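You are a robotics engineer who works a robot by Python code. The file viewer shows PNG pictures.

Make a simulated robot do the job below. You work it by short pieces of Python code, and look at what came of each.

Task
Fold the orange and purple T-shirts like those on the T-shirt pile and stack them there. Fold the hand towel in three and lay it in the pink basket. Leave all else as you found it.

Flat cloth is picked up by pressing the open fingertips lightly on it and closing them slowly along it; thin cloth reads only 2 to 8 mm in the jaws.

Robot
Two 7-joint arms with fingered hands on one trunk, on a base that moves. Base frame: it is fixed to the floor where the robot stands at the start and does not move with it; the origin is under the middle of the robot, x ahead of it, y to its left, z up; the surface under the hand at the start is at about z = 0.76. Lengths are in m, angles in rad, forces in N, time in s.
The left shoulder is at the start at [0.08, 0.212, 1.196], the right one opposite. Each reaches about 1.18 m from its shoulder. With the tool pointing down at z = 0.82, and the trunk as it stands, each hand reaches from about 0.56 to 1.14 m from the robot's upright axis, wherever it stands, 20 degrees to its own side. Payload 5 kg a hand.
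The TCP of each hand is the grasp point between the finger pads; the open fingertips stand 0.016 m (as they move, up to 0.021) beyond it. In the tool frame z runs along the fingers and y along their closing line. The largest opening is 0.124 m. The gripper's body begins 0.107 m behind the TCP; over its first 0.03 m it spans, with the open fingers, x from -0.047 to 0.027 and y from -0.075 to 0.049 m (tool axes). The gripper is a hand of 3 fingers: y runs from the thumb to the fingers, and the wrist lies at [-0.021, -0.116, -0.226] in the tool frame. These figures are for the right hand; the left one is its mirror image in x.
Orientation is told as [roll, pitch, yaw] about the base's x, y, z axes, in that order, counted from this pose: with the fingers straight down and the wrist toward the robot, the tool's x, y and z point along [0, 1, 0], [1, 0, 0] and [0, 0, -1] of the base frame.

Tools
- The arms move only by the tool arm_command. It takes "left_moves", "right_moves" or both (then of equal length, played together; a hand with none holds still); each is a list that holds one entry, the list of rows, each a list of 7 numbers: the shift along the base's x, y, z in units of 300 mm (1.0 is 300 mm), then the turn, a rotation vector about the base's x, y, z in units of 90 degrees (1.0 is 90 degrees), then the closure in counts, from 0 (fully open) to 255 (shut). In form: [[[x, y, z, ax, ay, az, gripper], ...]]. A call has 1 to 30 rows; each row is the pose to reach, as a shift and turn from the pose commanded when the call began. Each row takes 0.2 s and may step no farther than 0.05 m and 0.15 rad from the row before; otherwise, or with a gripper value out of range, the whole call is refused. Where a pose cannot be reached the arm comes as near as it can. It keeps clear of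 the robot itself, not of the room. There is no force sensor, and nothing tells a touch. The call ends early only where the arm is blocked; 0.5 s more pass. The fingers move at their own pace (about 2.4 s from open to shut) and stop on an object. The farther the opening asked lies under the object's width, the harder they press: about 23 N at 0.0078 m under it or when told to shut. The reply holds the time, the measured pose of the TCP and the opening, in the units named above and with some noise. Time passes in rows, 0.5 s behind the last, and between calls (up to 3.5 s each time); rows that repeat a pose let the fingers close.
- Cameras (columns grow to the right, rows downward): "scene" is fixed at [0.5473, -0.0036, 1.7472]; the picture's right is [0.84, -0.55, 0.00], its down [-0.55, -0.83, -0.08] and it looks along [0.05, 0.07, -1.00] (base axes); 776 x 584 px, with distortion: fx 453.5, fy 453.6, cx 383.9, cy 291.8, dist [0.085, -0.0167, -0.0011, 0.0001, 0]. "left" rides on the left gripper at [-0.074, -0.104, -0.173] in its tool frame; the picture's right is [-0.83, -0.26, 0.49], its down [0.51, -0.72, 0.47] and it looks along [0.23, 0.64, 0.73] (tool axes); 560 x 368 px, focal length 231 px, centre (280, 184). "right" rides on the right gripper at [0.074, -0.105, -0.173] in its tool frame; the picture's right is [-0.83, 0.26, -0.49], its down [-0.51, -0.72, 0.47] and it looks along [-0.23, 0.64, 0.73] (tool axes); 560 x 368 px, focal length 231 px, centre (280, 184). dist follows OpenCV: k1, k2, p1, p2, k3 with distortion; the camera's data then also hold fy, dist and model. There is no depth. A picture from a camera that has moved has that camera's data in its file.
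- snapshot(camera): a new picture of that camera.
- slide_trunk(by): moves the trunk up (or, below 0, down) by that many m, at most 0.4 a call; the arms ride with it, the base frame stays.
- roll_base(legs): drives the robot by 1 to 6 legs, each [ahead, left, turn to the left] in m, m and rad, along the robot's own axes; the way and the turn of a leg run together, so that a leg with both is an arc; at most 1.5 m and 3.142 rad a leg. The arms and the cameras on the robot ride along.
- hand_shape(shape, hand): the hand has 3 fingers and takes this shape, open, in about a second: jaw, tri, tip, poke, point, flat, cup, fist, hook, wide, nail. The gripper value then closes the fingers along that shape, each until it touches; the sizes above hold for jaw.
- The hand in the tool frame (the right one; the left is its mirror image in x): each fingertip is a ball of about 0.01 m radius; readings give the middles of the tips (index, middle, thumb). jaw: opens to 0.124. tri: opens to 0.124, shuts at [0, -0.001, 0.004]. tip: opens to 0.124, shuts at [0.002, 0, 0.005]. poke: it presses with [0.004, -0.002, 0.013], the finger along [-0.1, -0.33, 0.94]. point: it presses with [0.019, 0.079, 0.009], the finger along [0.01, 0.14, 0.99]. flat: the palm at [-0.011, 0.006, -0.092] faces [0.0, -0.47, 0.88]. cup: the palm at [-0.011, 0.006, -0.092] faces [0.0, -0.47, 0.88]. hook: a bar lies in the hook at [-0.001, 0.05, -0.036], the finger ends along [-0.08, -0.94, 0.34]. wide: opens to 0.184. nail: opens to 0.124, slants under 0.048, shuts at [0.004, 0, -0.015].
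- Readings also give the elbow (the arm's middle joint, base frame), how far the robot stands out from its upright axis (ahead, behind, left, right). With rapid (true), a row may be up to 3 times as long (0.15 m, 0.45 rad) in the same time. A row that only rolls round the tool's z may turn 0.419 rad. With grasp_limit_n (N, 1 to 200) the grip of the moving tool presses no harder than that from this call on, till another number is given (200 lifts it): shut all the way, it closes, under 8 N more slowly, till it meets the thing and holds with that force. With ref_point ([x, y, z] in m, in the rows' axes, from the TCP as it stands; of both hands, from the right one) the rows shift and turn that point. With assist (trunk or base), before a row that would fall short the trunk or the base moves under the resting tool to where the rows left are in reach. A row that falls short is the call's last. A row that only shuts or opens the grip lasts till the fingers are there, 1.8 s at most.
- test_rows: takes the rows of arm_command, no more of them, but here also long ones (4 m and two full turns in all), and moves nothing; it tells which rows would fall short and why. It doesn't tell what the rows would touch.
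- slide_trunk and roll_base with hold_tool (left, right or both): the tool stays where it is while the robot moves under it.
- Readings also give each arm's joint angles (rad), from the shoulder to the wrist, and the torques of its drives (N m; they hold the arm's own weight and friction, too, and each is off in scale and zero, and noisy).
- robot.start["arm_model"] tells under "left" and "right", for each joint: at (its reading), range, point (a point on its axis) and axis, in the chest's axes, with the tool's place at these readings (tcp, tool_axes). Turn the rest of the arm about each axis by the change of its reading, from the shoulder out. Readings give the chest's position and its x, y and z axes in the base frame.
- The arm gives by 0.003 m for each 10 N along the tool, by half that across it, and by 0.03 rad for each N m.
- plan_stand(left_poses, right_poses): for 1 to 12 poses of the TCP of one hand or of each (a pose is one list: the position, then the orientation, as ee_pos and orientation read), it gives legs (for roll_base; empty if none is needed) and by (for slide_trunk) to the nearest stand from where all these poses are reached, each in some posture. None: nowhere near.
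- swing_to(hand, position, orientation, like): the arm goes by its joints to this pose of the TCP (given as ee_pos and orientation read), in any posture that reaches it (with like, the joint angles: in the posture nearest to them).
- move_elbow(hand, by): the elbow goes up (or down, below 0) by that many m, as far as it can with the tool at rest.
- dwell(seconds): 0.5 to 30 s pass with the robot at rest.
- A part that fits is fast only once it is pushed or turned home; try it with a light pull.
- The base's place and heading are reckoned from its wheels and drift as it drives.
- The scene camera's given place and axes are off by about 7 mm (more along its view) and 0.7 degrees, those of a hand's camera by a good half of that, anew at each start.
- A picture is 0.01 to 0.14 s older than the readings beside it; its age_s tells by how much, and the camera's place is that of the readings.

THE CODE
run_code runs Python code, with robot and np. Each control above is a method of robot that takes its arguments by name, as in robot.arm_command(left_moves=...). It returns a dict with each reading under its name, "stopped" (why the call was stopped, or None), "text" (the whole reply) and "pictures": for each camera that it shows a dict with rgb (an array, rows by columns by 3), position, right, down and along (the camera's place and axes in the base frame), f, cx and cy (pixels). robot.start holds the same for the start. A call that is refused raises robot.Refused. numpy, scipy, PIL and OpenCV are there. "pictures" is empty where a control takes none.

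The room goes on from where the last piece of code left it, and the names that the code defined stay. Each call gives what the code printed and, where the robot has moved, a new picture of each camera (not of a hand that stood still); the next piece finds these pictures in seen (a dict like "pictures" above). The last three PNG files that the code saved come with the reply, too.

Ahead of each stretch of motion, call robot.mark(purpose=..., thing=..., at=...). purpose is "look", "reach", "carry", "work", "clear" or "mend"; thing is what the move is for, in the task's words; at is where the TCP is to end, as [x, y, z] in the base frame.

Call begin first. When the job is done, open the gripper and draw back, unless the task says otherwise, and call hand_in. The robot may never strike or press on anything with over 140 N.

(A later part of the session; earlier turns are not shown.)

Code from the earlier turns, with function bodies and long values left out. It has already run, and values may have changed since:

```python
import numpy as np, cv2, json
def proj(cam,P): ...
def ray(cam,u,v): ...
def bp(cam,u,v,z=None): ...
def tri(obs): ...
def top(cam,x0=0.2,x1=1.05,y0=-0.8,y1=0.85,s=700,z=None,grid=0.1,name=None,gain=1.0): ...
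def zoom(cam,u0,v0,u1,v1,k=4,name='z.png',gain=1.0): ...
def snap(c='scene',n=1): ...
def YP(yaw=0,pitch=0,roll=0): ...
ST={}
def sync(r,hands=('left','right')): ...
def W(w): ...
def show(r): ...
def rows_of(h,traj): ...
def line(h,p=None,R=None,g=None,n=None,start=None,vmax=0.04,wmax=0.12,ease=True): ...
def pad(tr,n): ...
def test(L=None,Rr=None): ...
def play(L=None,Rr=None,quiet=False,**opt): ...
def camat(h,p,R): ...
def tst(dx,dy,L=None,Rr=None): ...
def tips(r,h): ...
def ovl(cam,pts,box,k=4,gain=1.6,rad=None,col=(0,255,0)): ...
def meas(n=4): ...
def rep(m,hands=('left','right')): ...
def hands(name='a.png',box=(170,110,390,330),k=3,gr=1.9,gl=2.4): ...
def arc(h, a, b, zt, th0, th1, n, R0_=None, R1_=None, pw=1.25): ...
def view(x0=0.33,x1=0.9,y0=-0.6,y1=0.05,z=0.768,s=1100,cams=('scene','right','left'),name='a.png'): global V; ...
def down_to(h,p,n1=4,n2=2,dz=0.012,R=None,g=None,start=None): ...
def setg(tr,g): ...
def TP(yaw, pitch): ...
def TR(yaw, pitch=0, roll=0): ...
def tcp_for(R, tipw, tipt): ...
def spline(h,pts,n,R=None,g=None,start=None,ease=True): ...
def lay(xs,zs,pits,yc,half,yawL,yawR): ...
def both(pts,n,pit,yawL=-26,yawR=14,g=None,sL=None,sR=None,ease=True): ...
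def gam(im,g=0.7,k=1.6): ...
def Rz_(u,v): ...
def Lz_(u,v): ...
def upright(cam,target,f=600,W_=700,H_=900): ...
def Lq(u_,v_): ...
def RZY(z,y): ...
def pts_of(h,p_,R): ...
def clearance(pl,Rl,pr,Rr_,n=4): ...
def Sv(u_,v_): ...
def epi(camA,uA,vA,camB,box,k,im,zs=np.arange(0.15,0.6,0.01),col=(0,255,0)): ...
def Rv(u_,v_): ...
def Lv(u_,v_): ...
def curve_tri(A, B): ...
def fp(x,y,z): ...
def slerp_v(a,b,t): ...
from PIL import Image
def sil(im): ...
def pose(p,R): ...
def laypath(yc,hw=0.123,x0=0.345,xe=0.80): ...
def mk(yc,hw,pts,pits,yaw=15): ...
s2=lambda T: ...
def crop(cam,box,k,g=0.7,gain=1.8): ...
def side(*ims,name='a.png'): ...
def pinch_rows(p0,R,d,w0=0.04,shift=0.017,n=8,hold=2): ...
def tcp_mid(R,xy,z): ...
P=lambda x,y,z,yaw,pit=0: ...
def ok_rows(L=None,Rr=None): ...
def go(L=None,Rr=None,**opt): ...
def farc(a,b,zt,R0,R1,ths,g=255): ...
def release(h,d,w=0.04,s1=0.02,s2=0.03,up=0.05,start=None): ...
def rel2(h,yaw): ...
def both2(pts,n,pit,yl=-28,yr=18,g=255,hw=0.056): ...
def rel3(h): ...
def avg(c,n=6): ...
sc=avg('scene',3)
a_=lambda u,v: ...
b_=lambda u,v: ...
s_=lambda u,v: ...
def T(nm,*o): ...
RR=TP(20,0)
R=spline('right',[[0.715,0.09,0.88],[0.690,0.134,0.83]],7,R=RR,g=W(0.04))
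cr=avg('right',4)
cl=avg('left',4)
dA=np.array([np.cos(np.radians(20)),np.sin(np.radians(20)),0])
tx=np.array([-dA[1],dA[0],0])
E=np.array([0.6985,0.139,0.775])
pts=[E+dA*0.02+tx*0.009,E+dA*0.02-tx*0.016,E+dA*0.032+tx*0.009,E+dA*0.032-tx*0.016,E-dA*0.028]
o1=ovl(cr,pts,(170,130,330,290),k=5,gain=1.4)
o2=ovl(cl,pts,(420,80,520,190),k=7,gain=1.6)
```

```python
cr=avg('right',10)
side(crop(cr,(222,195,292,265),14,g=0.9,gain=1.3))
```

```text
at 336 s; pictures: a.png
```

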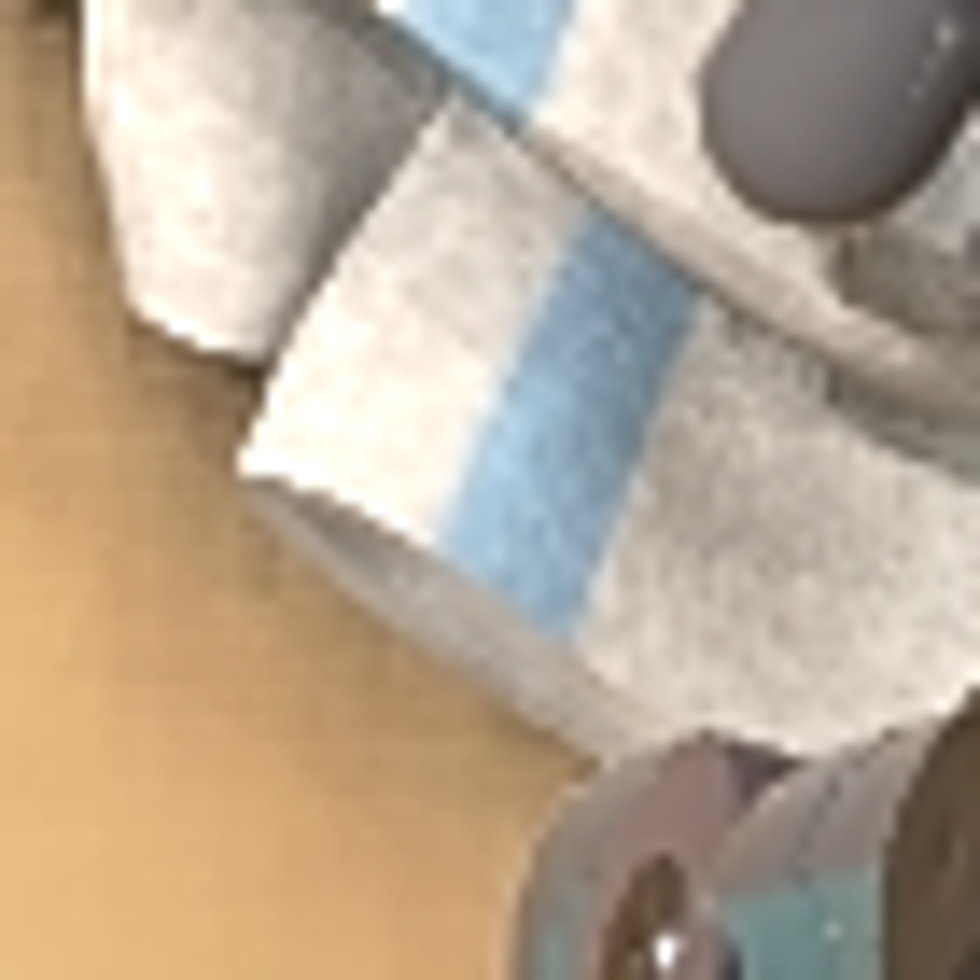

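```python
def camof(h,p,R):
    base=np.array([[0,1,0],[1,0,0],[0,0,-1.]]).T
    M=R.as_matrix()@base; s=1 if h=='right' else -1
    return dict(position=np.array(p)+M@np.array([0.074*s,-0.105,-0.173]),right=M@np.array([-0.83,0.26*s,-0.49*s]),down=M@np.array([-0.51*s,-0.72,0.47]),along=M@np.array([-0.23*s,0.64,0.73]),f=231,cx=280,cy=184)
def pj(c,P_):
    d=np.array(P_)-c['position']; z=d@c['along']; return np.round([c['cx']+c['f']*(d@c['right'])/z,c['cy']+c['f']*(d@c['down'])/z]).astype(int).tolist()
for yaw,pit in ((40,-30),(45,-45),(60,-45)):
    c=camof('right',[0.60,-0.06,1.0],TP(yaw,pit)); print(yaw,pit,np.round(c['position'],2),[pj(c,[0.58,0.15,z]) for z in (1.25,1.1,0.97,0.8)])
robot.mark(purpose='reach',thing='hand towel corner',at=[0.803,0.296,0.776])
RL=TP(-75,0); dB=np.array([np.cos(np.radians(-75)),np.sin(np.radians(-75)),0])
pB=np.array([0.806,0.284,0.776])-dB*0.03
L=spline('left',[[0.798,0.33,0.86],pB+[0,0,0.035]],8,R=RL,g=W(0.04))
L+=[(pB+[0,0,d],RL,W(0.04)) for d in (0.018,0.006,0)]+pinch_rows(pB,RL,dB,hold=2)
R=spline('right',[[0.665,0.08,0.89],[0.60,-0.06,1.0]],13,R=TP(50,-40),g=W(0.04))
r=go(L,R,grasp_limit_n=14)
robot.mark(purpose='work',thing='hand towel',at=[0.58,0.15,1.25])
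L=line('left',ST['left']['p']+[-0.01,-0.01,0.07],n=4)
r=go(L,None)
side(crop(snap('left'),(200,100,460,330),3,g=0.9,gain=1.8),crop(snap('right'),(60,100,300,330),3,g=0.9,gain=1.4))
```

```text
40 -30 [ 0.42 -0.12  1.1 ] [[275, -139], [199, 28], [153, 129], [109, 226]]
45 -45 [ 0.41 -0.15  1.05] [[264, -36], [202, 69], [152, 155], [91, 261]]
60 -45 [ 0.44 -0.19  1.05] [[285, 4], [231, 94], [187, 168], [132, 260]]
t 341.8 stopped None
  left [0.8033 0.2963 0.7788] [  0.   -0.3 -74.9] w 0.0 cmd [0.8026 0.2966 0.776 ] q [1.482, 0.546, -1.087, 0.878, 1.726, -1.154, -1.222] elb [0.3648, 0.4949, 1.0767]
  right [ 0.6003 -0.0614  0.9992] [  0.2 -40.   49.7] w 0.0396 cmd [ 0.6  -0.06  1.  ] q [0.777, 0.878, -0.445, 2.089, 1.307, -0.555, -0.305] elb [0.1197, -0.5054, 0.9828]
t 343.7 stopped None
  left [0.7919 0.2866 0.846 ] [  0.1  -0.1 -75. ] w 0.0 cmd [0.7926 0.2866 0.846 ] q [1.527, 0.623, -1.107, 1.054, 1.717, -1.182, -1.077] elb [0.3557, 0.5254, 1.1059]
  right [ 0.601  -0.0617  0.9991] [  0.3 -40.   49.7] w 0.0396 cmd [ 0.6  -0.06  1.  ] q [0.777, 0.876, -0.445, 2.091, 1.306, -0.555, -0.304] elb [0.1219, -0.5075, 0.9835]
at 344 s; pictures: scene, right, left, a.png
```

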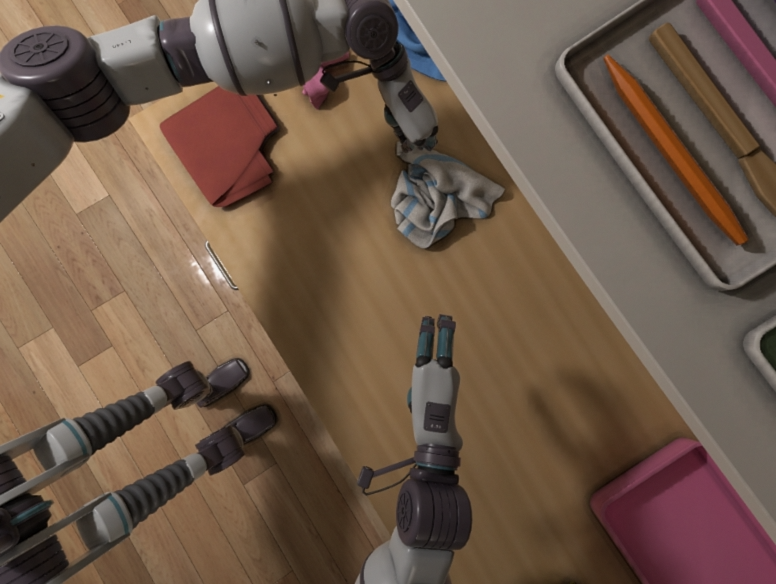

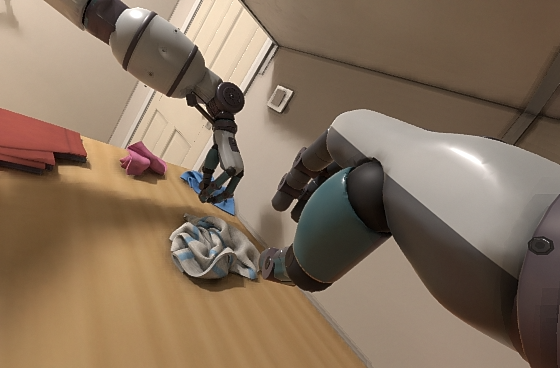

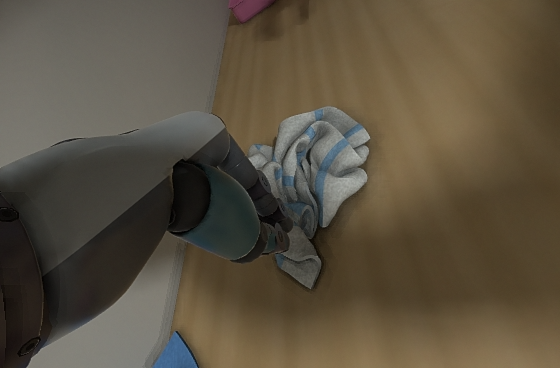

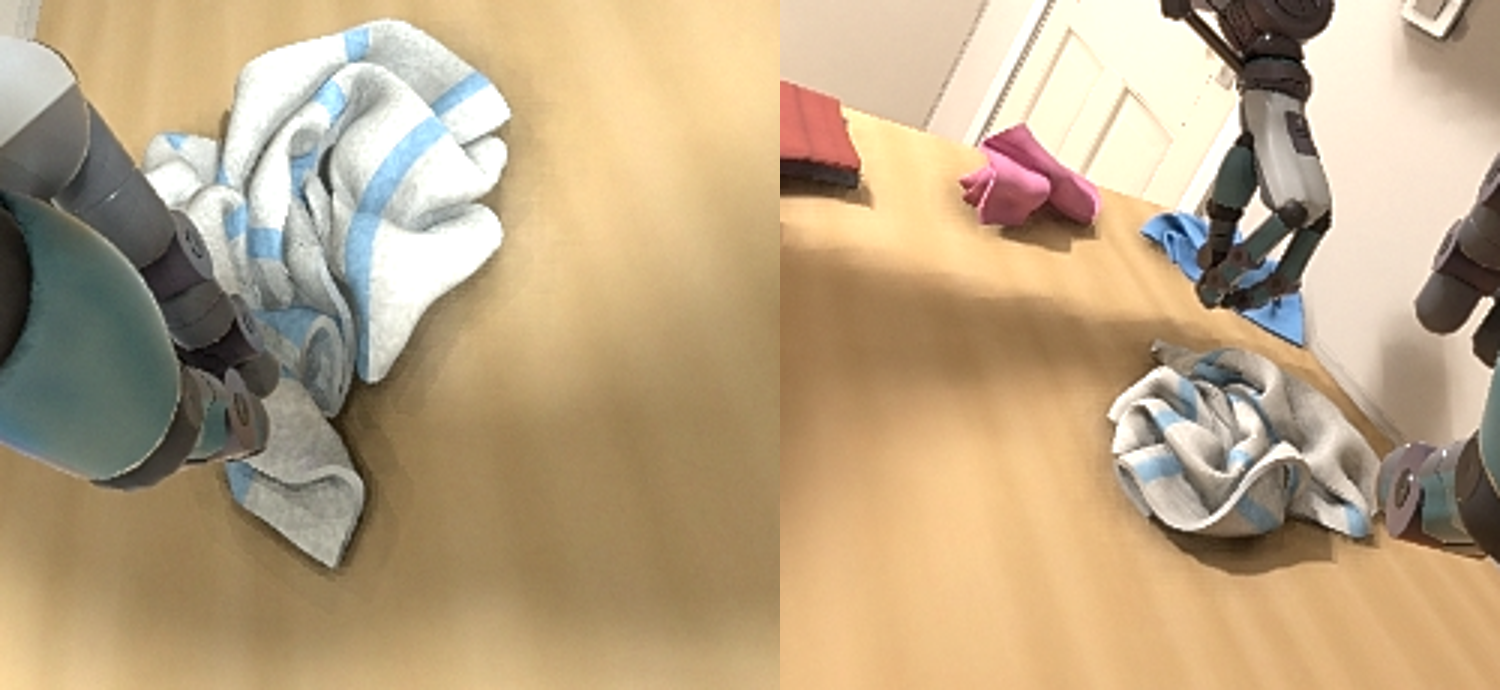

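```python
cl=avg('left',6); cr=avg('right',6); sc=avg('scene',6)
side(crop(cl,(262,190,342,300),8,g=0.9,gain=1.9),crop(sc,(380,130,520,260),6,g=0.9,gain=1.4))
top(cl,0.74,0.88,0.22,0.36,s=6000,z=0.771,grid=0.02,name='b.png',gain=1.9)
crop(cr,(160,200,270,290),9,g=0.9,gain=1.4).save('c.png')
```

```text
at 348 s; pictures: a.png, b.png, c.png
```

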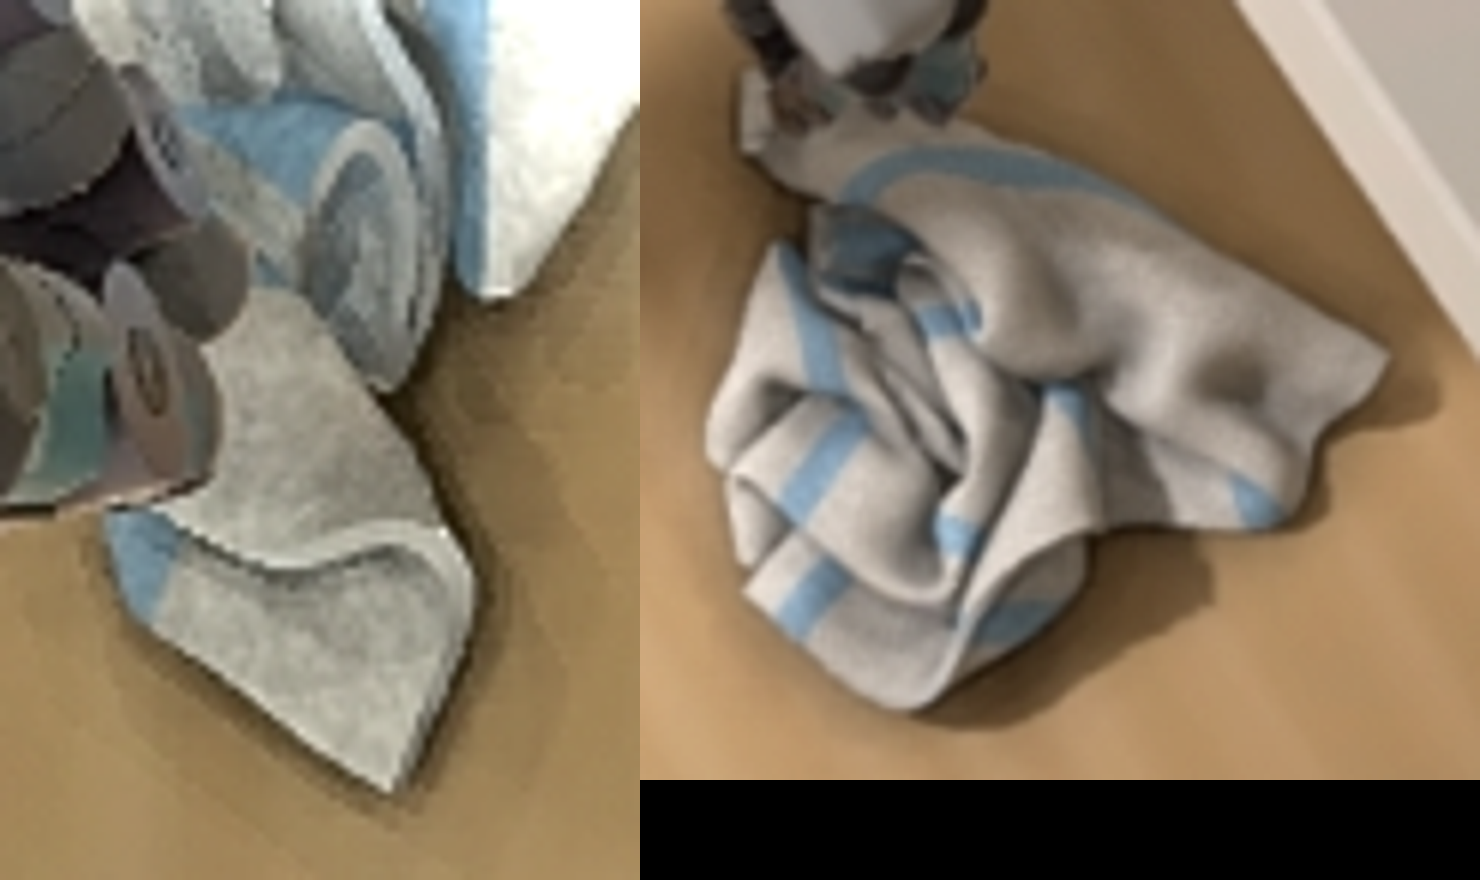

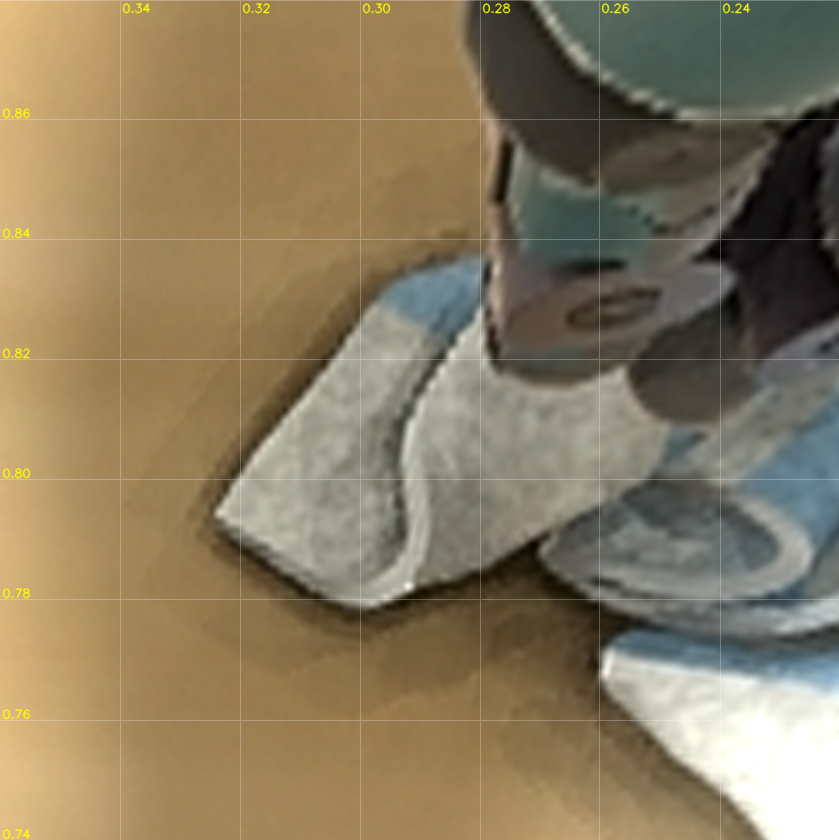

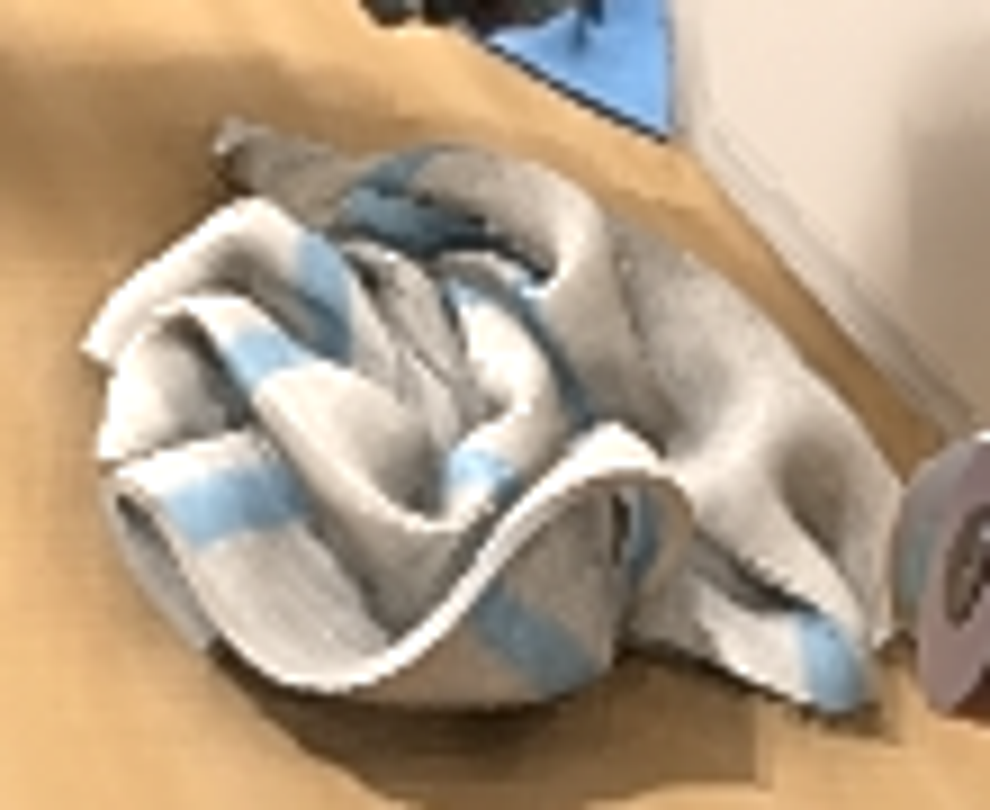

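```python
robot.mark(purpose='mend',thing='hand towel corner',at=[0.80,0.297,0.776])
RL=TP(0,-8); p0=np.array([0.785,0.296,0.779])
L=spline('left',[[0.786,0.295,0.835],p0+[0,0,0.025]],14,R=RL,g=W(0.04))
L+=[(p0+[0,0,d],RL,W(0.04)) for d in (0.01,0)]
pr=pinch_rows(p0,RL,[1,0],shift=0.015,hold=2)
pr=[(p-[0,0,0.003*min(1,(i+1)/8)],R_,g) for i,(p,R_,g) in enumerate(pr)]
r=go(L+pr,None)
robot.mark(purpose='work',thing='hand towel',at=[0.58,0.15,1.25])
L=line('left',ST['left']['p']+[-0.008,-0.008,0.07],n=4)
r=go(L,None)
side(crop(snap('left'),(200,100,460,330),3,g=0.9,gain=1.8),crop(snap('right'),(60,100,300,330),3,g=0.9,gain=1.4))
```

```text
t 353.3 stopped None
  left [0.7977 0.2952 0.7774] [-0.1 -8.3 -0.2] w 0.015 cmd [0.8   0.296 0.776] q [1.283, 0.714, -1.091, 1.482, 0.478, -0.911, 0.883] elb [0.2894, 0.5651, 1.035]
  right [ 0.6005 -0.0617  0.9991] [  0.3 -40.   49.7] w 0.0396 cmd [ 0.6  -0.06  1.  ] q [0.784, 0.885, -0.457, 2.089, 1.307, -0.545, -0.298] elb [0.1201, -0.512, 0.9871]
t 354.8 stopped None
  left [0.7911 0.2881 0.8469] [ 0.  -8.3 -0.2] w 0.0085 cmd [0.792 0.288 0.846] q [1.342, 0.75, -1.072, 1.59, 0.534, -1.028, 0.874] elb [0.2915, 0.5774, 1.0586]
  right [ 0.6009 -0.0617  0.9988] [  0.3 -40.   49.6] w 0.0396 cmd [ 0.6  -0.06  1.  ] q [0.784, 0.887, -0.457, 2.091, 1.307, -0.545, -0.297] elb [0.1221, -0.5122, 0.9893]
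at 355 s; pictures: scene, left, a.png
```

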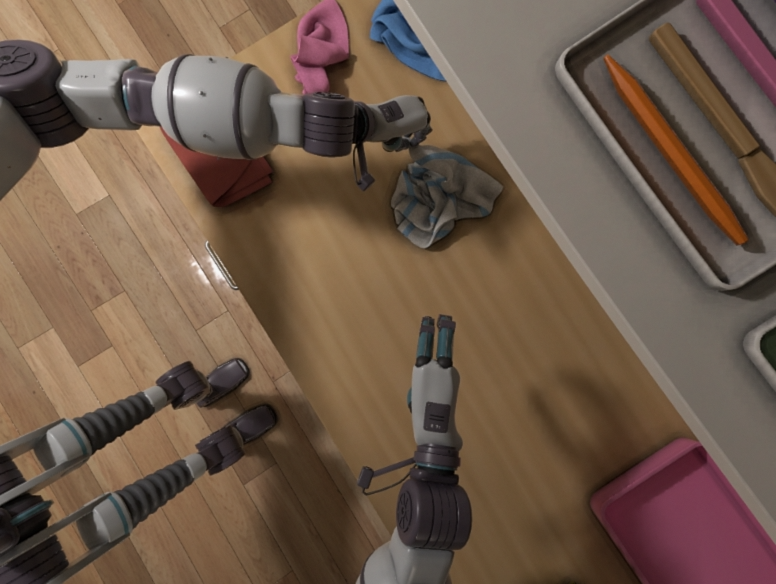

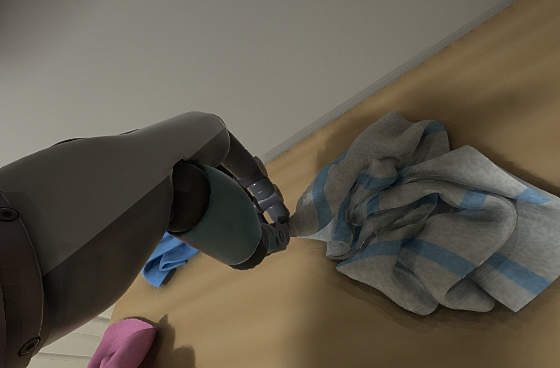

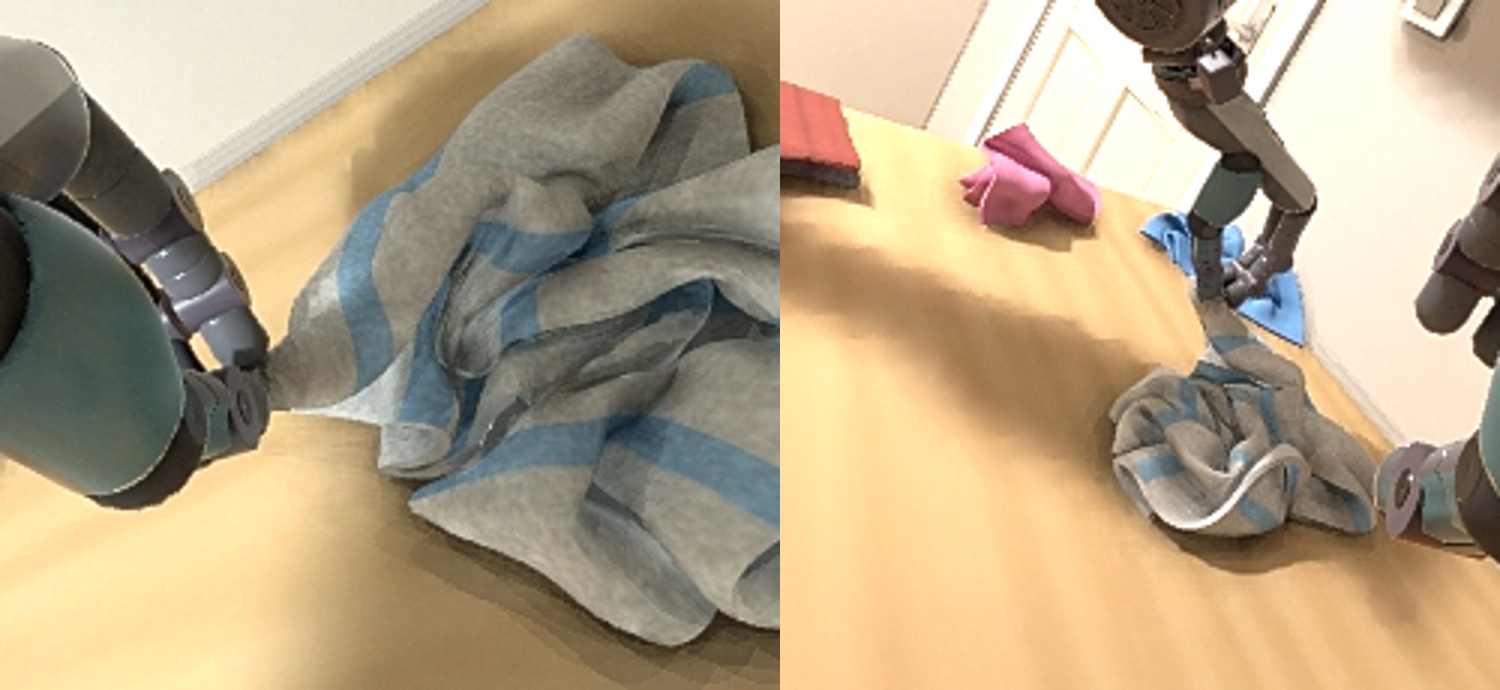

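```python
L=spline('left',[[0.755,0.25,0.97],[0.665,0.19,1.12],[0.58,0.15,1.25]],17,R=TP(-15,-20))
r=go(L,None)
cl=avg('left',3); cr=avg('right',3); sc=avg('scene',3)
side(crop(cl,(220,120,500,368),3,g=0.9,gain=1.8),crop(cr,(60,0,340,368),2,g=0.9,gain=1.4))
```

```text
t 358.9 stopped None
  left [0.5796 0.1514 1.2504] [ -0.1 -20.  -15. ] w 0.0054 cmd [0.58 0.15 1.25] q [1.745, 0.805, -0.876, 2.281, 0.88, -1.571, 0.967] elb [0.3313, 0.5994, 1.2086]
  right [ 0.6012 -0.0616  0.9988] [  0.3 -40.   49.6] w 0.0396 cmd [ 0.6  -0.06  1.  ] q [0.785, 0.887, -0.457, 2.091, 1.306, -0.546, -0.297] elb [0.1259, -0.5086, 0.9868]
at 360 s; pictures: scene, left, a.png
```

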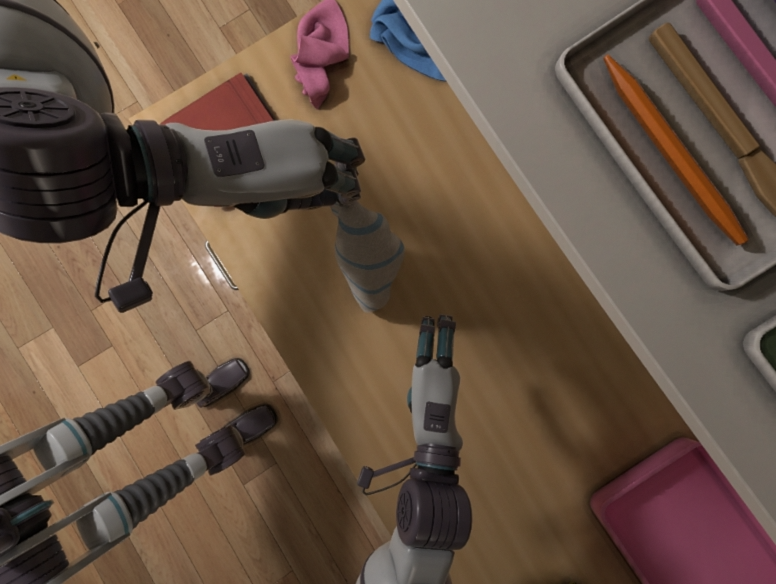

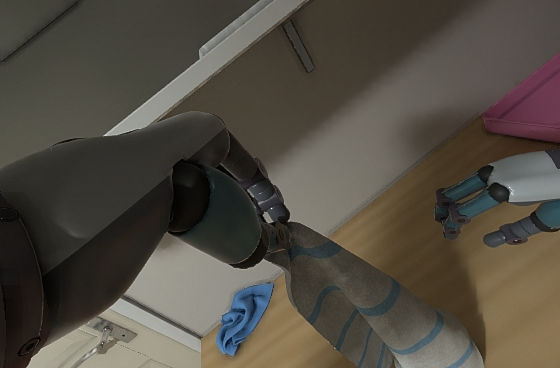

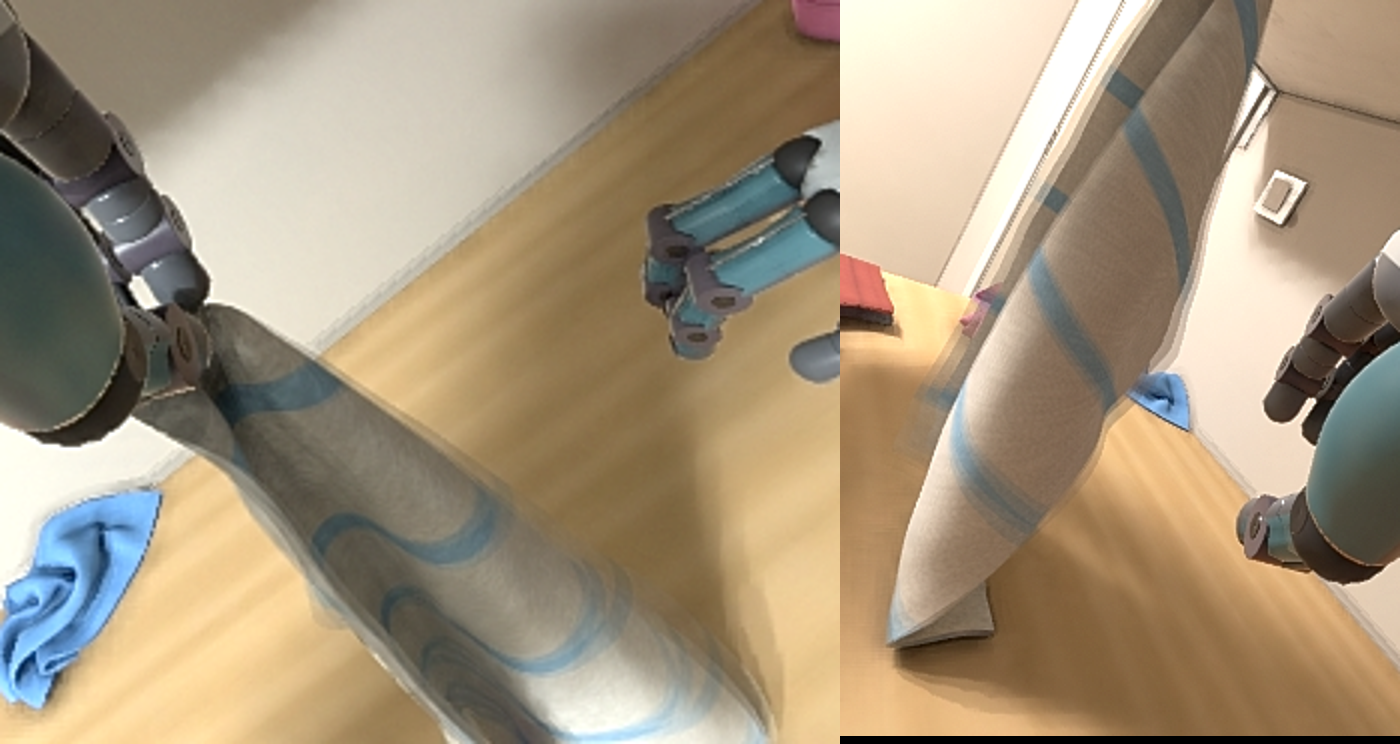

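```python
cl=snap('left'); cr=snap('right'); sc=snap('scene')
side(crop(cl,(240,190,500,368),3,g=0.8,gain=1.9),crop(cr,(60,0,340,368),2,g=0.9,gain=1.4),crop(sc,(310,170,430,330),4,g=0.8,gain=1.8))
```

```text
at 362 s; pictures: a.png
```

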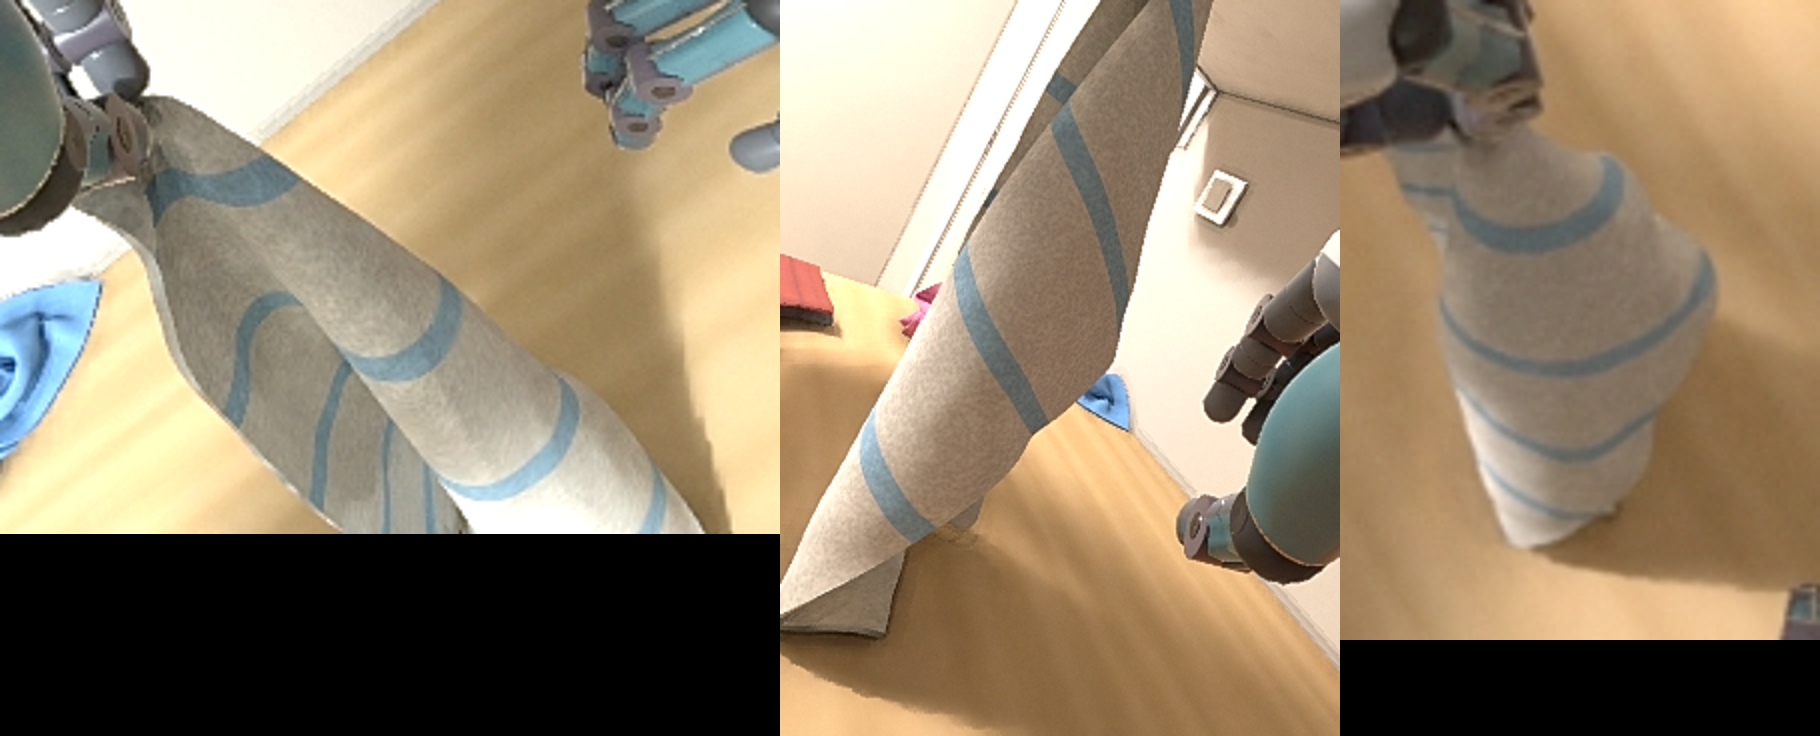

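```python
robot.mark(purpose='work',thing='hand towel',at=[0.56,0.17,1.31])
L=line('left',[0.56,0.17,1.31],R=TP(-110,-25),n=18)
print(ok_rows(L,None))
r=go(L,None)
r=robot.dwell(seconds=1.0)
cl=snap('left'); cr=snap('right'); sc=snap('scene')
side(crop(cl,(240,190,500,368),3,g=0.8,gain=1.9),crop(cr,(60,0,340,368),2,g=0.9,gain=1.4),crop(sc,(300,150,430,330),4,g=0.8,gain=1.8))
```

```text
True
t 366.3 stopped None
  left [0.5588 0.1702 1.3104] [  -0.2  -25.2 -109.8] w 0.0058 cmd [0.56 0.17 1.31] q [1.681, 0.642, -0.621, 1.593, 2.236, -1.655, -0.768] elb [0.3719, 0.5393, 1.1788]
  right [ 0.6011 -0.0617  0.9989] [  0.3 -40.   49.6] w 0.0396 cmd [ 0.6  -0.06  1.  ] q [0.784, 0.885, -0.457, 2.091, 1.307, -0.545, -0.298] elb [0.1215, -0.513, 0.9894]
at 368 s; pictures: scene, left, a.png
```

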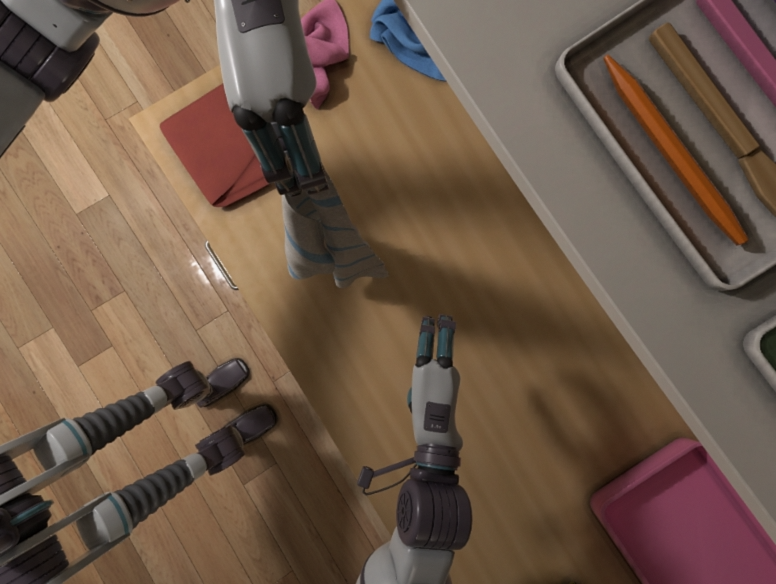

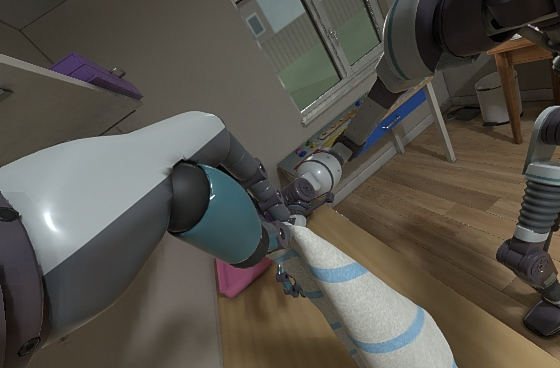

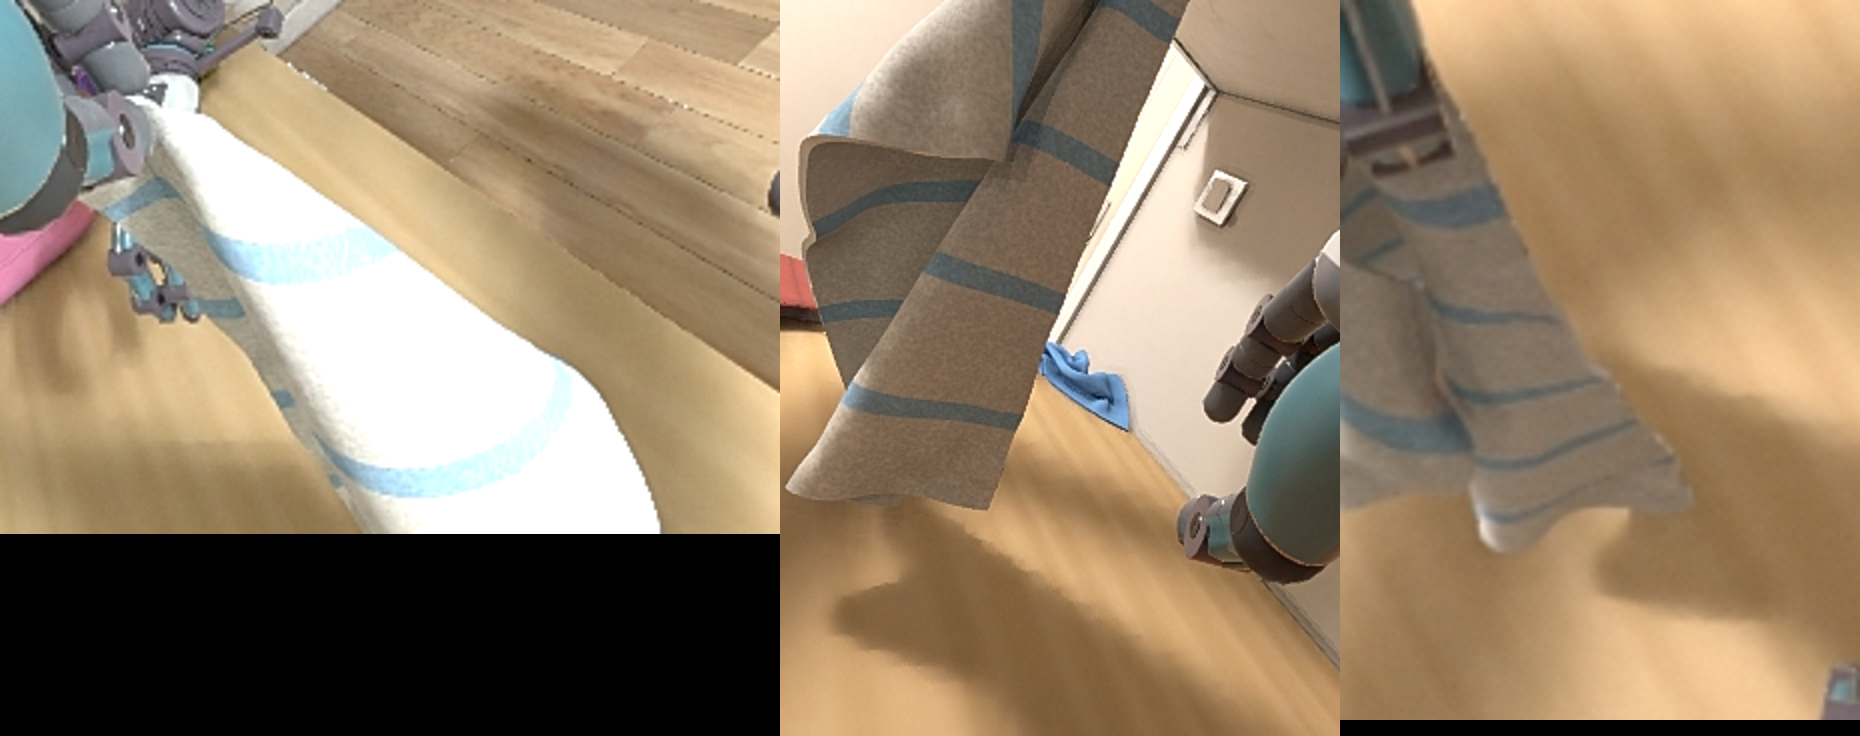

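```python
r=robot.dwell(seconds=0.5) if False else None
cl=snap('left'); cr=snap('right'); sc=snap('scene')
cr2=snap('right'); print(np.abs(cr2['rgb'].astype(float)-cr['rgb']).mean())
side(crop(cr,(40,0,300,280),3,g=0.8,gain=1.5),crop(sc,(270,170,410,310),6,g=0.8,gain=1.8))
```

```text
1.6899634446169771
at 372 s; pictures: a.png
```

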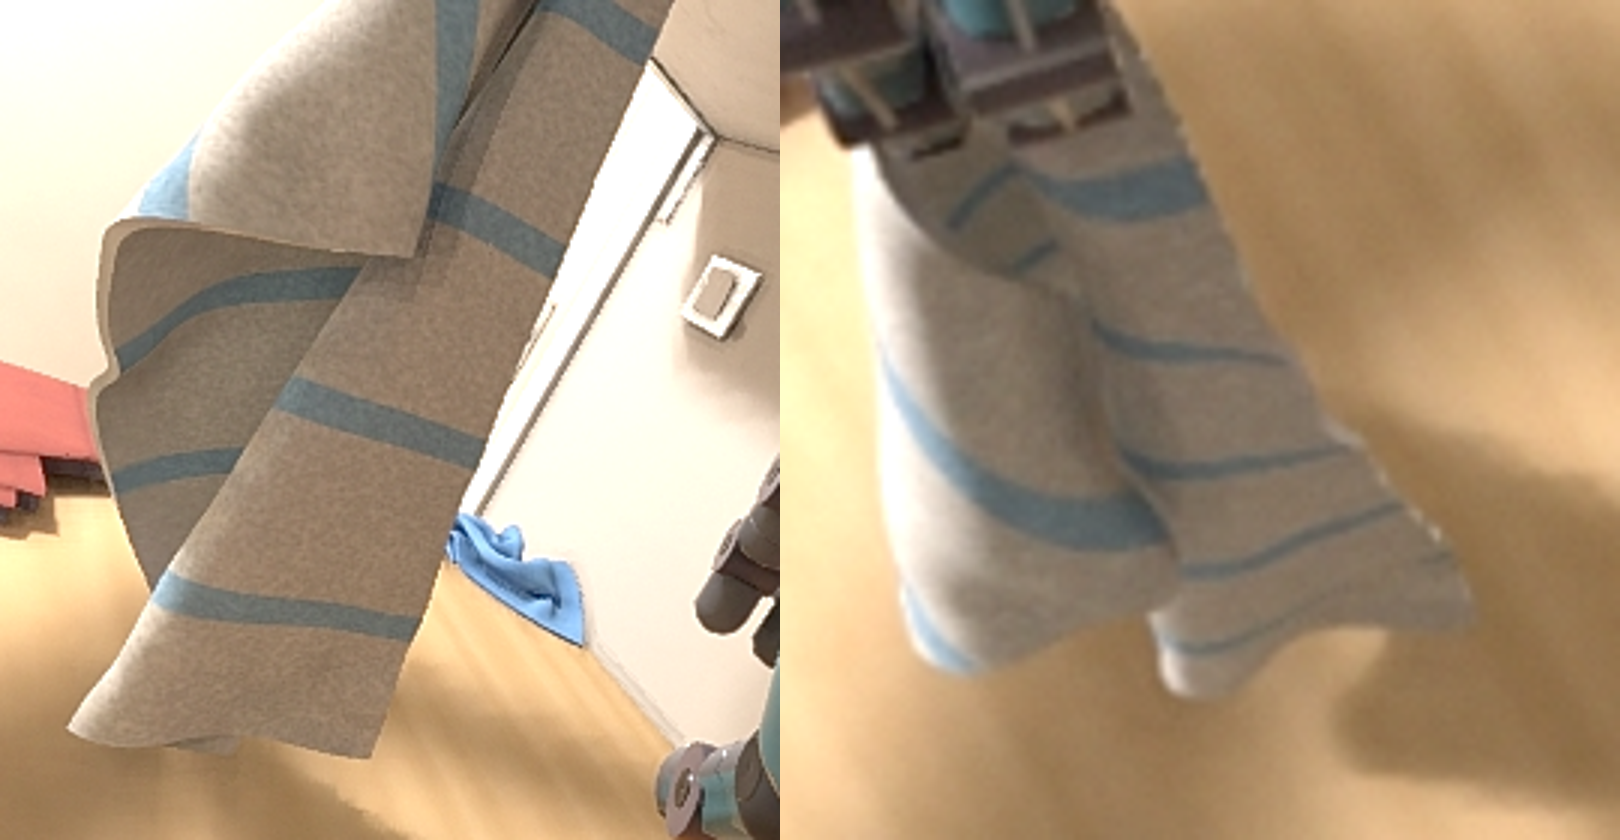

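```python
cr=avg('right',3); sc=avg('scene',3)
side(crop(cr,(50,150,230,290),5,g=0.8,gain=1.5),crop(sc,(320,215,410,305),8,g=0.8,gain=1.8))
r_=lambda u,v:(cr,40+u/3,v/3); s_=lambda u,v:(sc,270+(u-780)/6,170+v/6)
D=T('D',r_(372,757),s_(1475,622)); T('fold',r_(68,730),s_(1190,695))
T('s last',r_(415,628),s_(1452,555)); T('s last L',r_(160,590),s_(1160,645))
T('s2',r_(480,455),s_(1402,510)); T('s3',r_(558,262),s_(1345,452)); T('s4',r_(650,48),s_(1288,360))
T('flap pt',r_(412,255),s_(1170,570)); T('flap stripe',r_(165,210),s_(965,665))
```

```text
D [0.613 0.087 0.843] [0.0012, 0.0012]
fold [0.515 0.124 0.823] [0.004, 0.004]
s last [0.612 0.104 0.905] [0.0013, 0.0013]
s last L [0.52  0.132 0.888] [0.0009, 0.0009]
s2 [0.6   0.111 0.994] [0.0015, 0.0015]
s3 [0.59  0.117 1.084] [0.0013, 0.0013]
s4 [0.584 0.124 1.174] [0.0023, 0.0023]
flap pt [0.538 0.121 1.054] [0.0004, 0.0004]
flap stripe [0.476 0.135 1.024] [0.003, 0.003]
at 372 s; pictures: a.png
```

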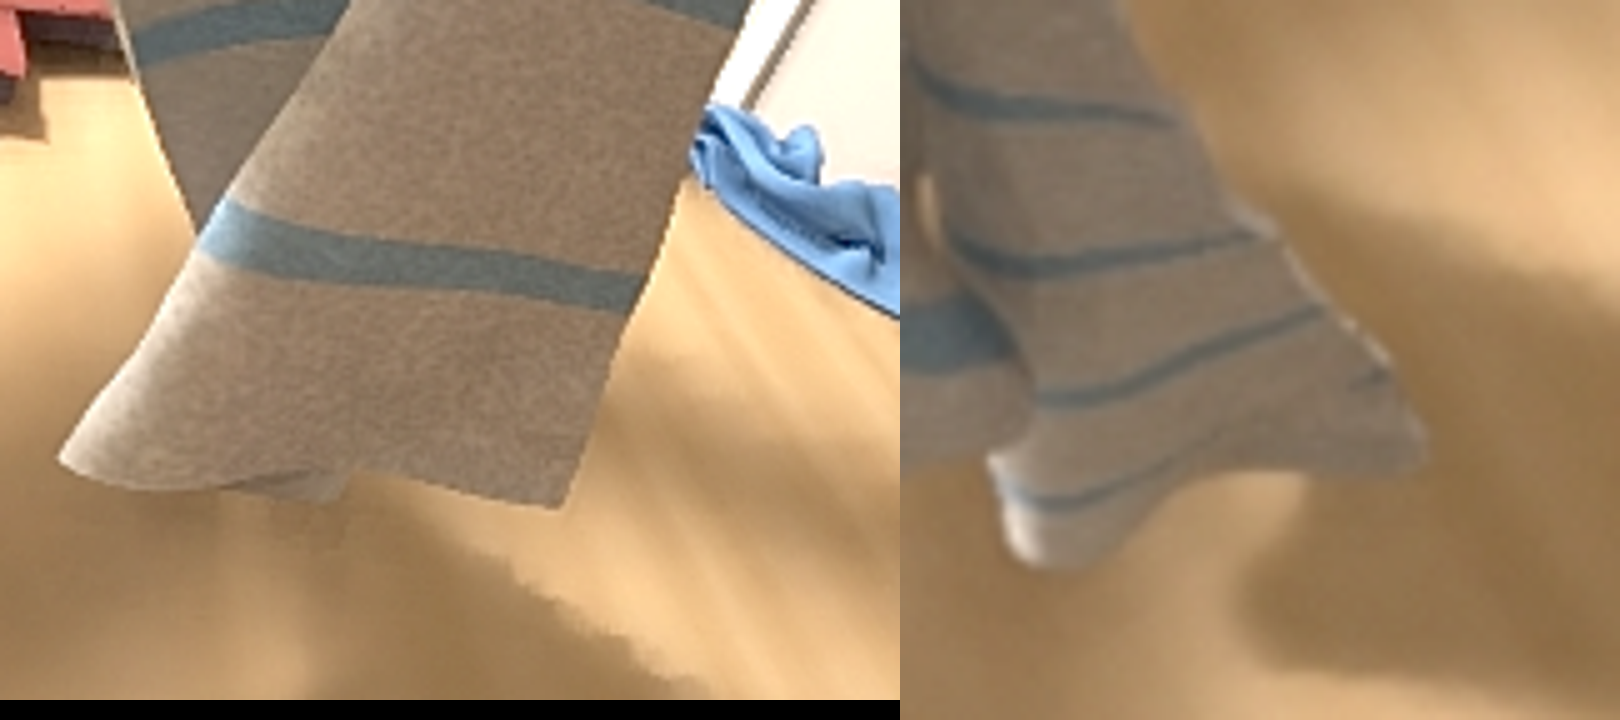

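```python
print('A?',[np.round(bp(cr,118,250,z),3) for z in (0.77,0.785,0.8)])
u=np.array([-0.93,0.35,0]); u/=np.linalg.norm(u); nrm=np.array([u[1],-u[0],0])
zt=u*np.sin(np.radians(45))+np.array([0,0,-1.])*np.cos(np.radians(45))
RD=RZY(zt,nrm)
G=np.array([0.594,0.099,0.862]); pre=G-zt*0.06
c=camof('right',pre,RD); print(np.round(c['position'],3),pj(c,D),np.round(pre,3), np.degrees((RD*ST['right']['R'].inv()).magnitude()))
R=spline('right',[[0.65,-0.01,0.96],pre],15,R=RD,g=W(0.045))
R2=R+line('right',G,n=4,start=R[-1])
print(ok_rows(None,R2))
robot.mark(purpose='reach',thing='hand towel second corner',at=G.tolist())
r=go(None,R)
cr=snap('right'); sc=snap('scene')
o1=ovl(cr,[G,D],(130,100,360,330),k=4,gain=1.5); o2=ovl(sc,[G,D],(320,215,440,335),k=6,gain=1.8)
side(Image.fromarray(np.array(o1)),Image.fromarray(np.array(o2)))
```

```text
A? [array([0.6  , 0.175, 0.77 ]), array([0.591, 0.158, 0.785]), array([0.582, 0.141, 0.8  ])]
[ 0.662 -0.039  1.079] [279, 264] [0.634 0.084 0.904] 67.02720386883259
True
t 375.4 stopped None
  left [0.5585 0.1699 1.3105] [  -0.2  -25.1 -109.8] w 0.0058 cmd [0.56 0.17 1.31] q [1.681, 0.642, -0.623, 1.593, 2.234, -1.655, -0.766] elb [0.3719, 0.5393, 1.1788]
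  right [0.6338 0.0848 0.9039] [45.1 -0.1 69.4] w 0.0452 cmd [0.6337 0.0841 0.9044] q [1.36, 0.353, -0.859, 1.164, 1.805, -1.515, -0.36] elb [0.3664, -0.2906, 1.0166]
at 376 s; pictures: scene, right, a.png
```

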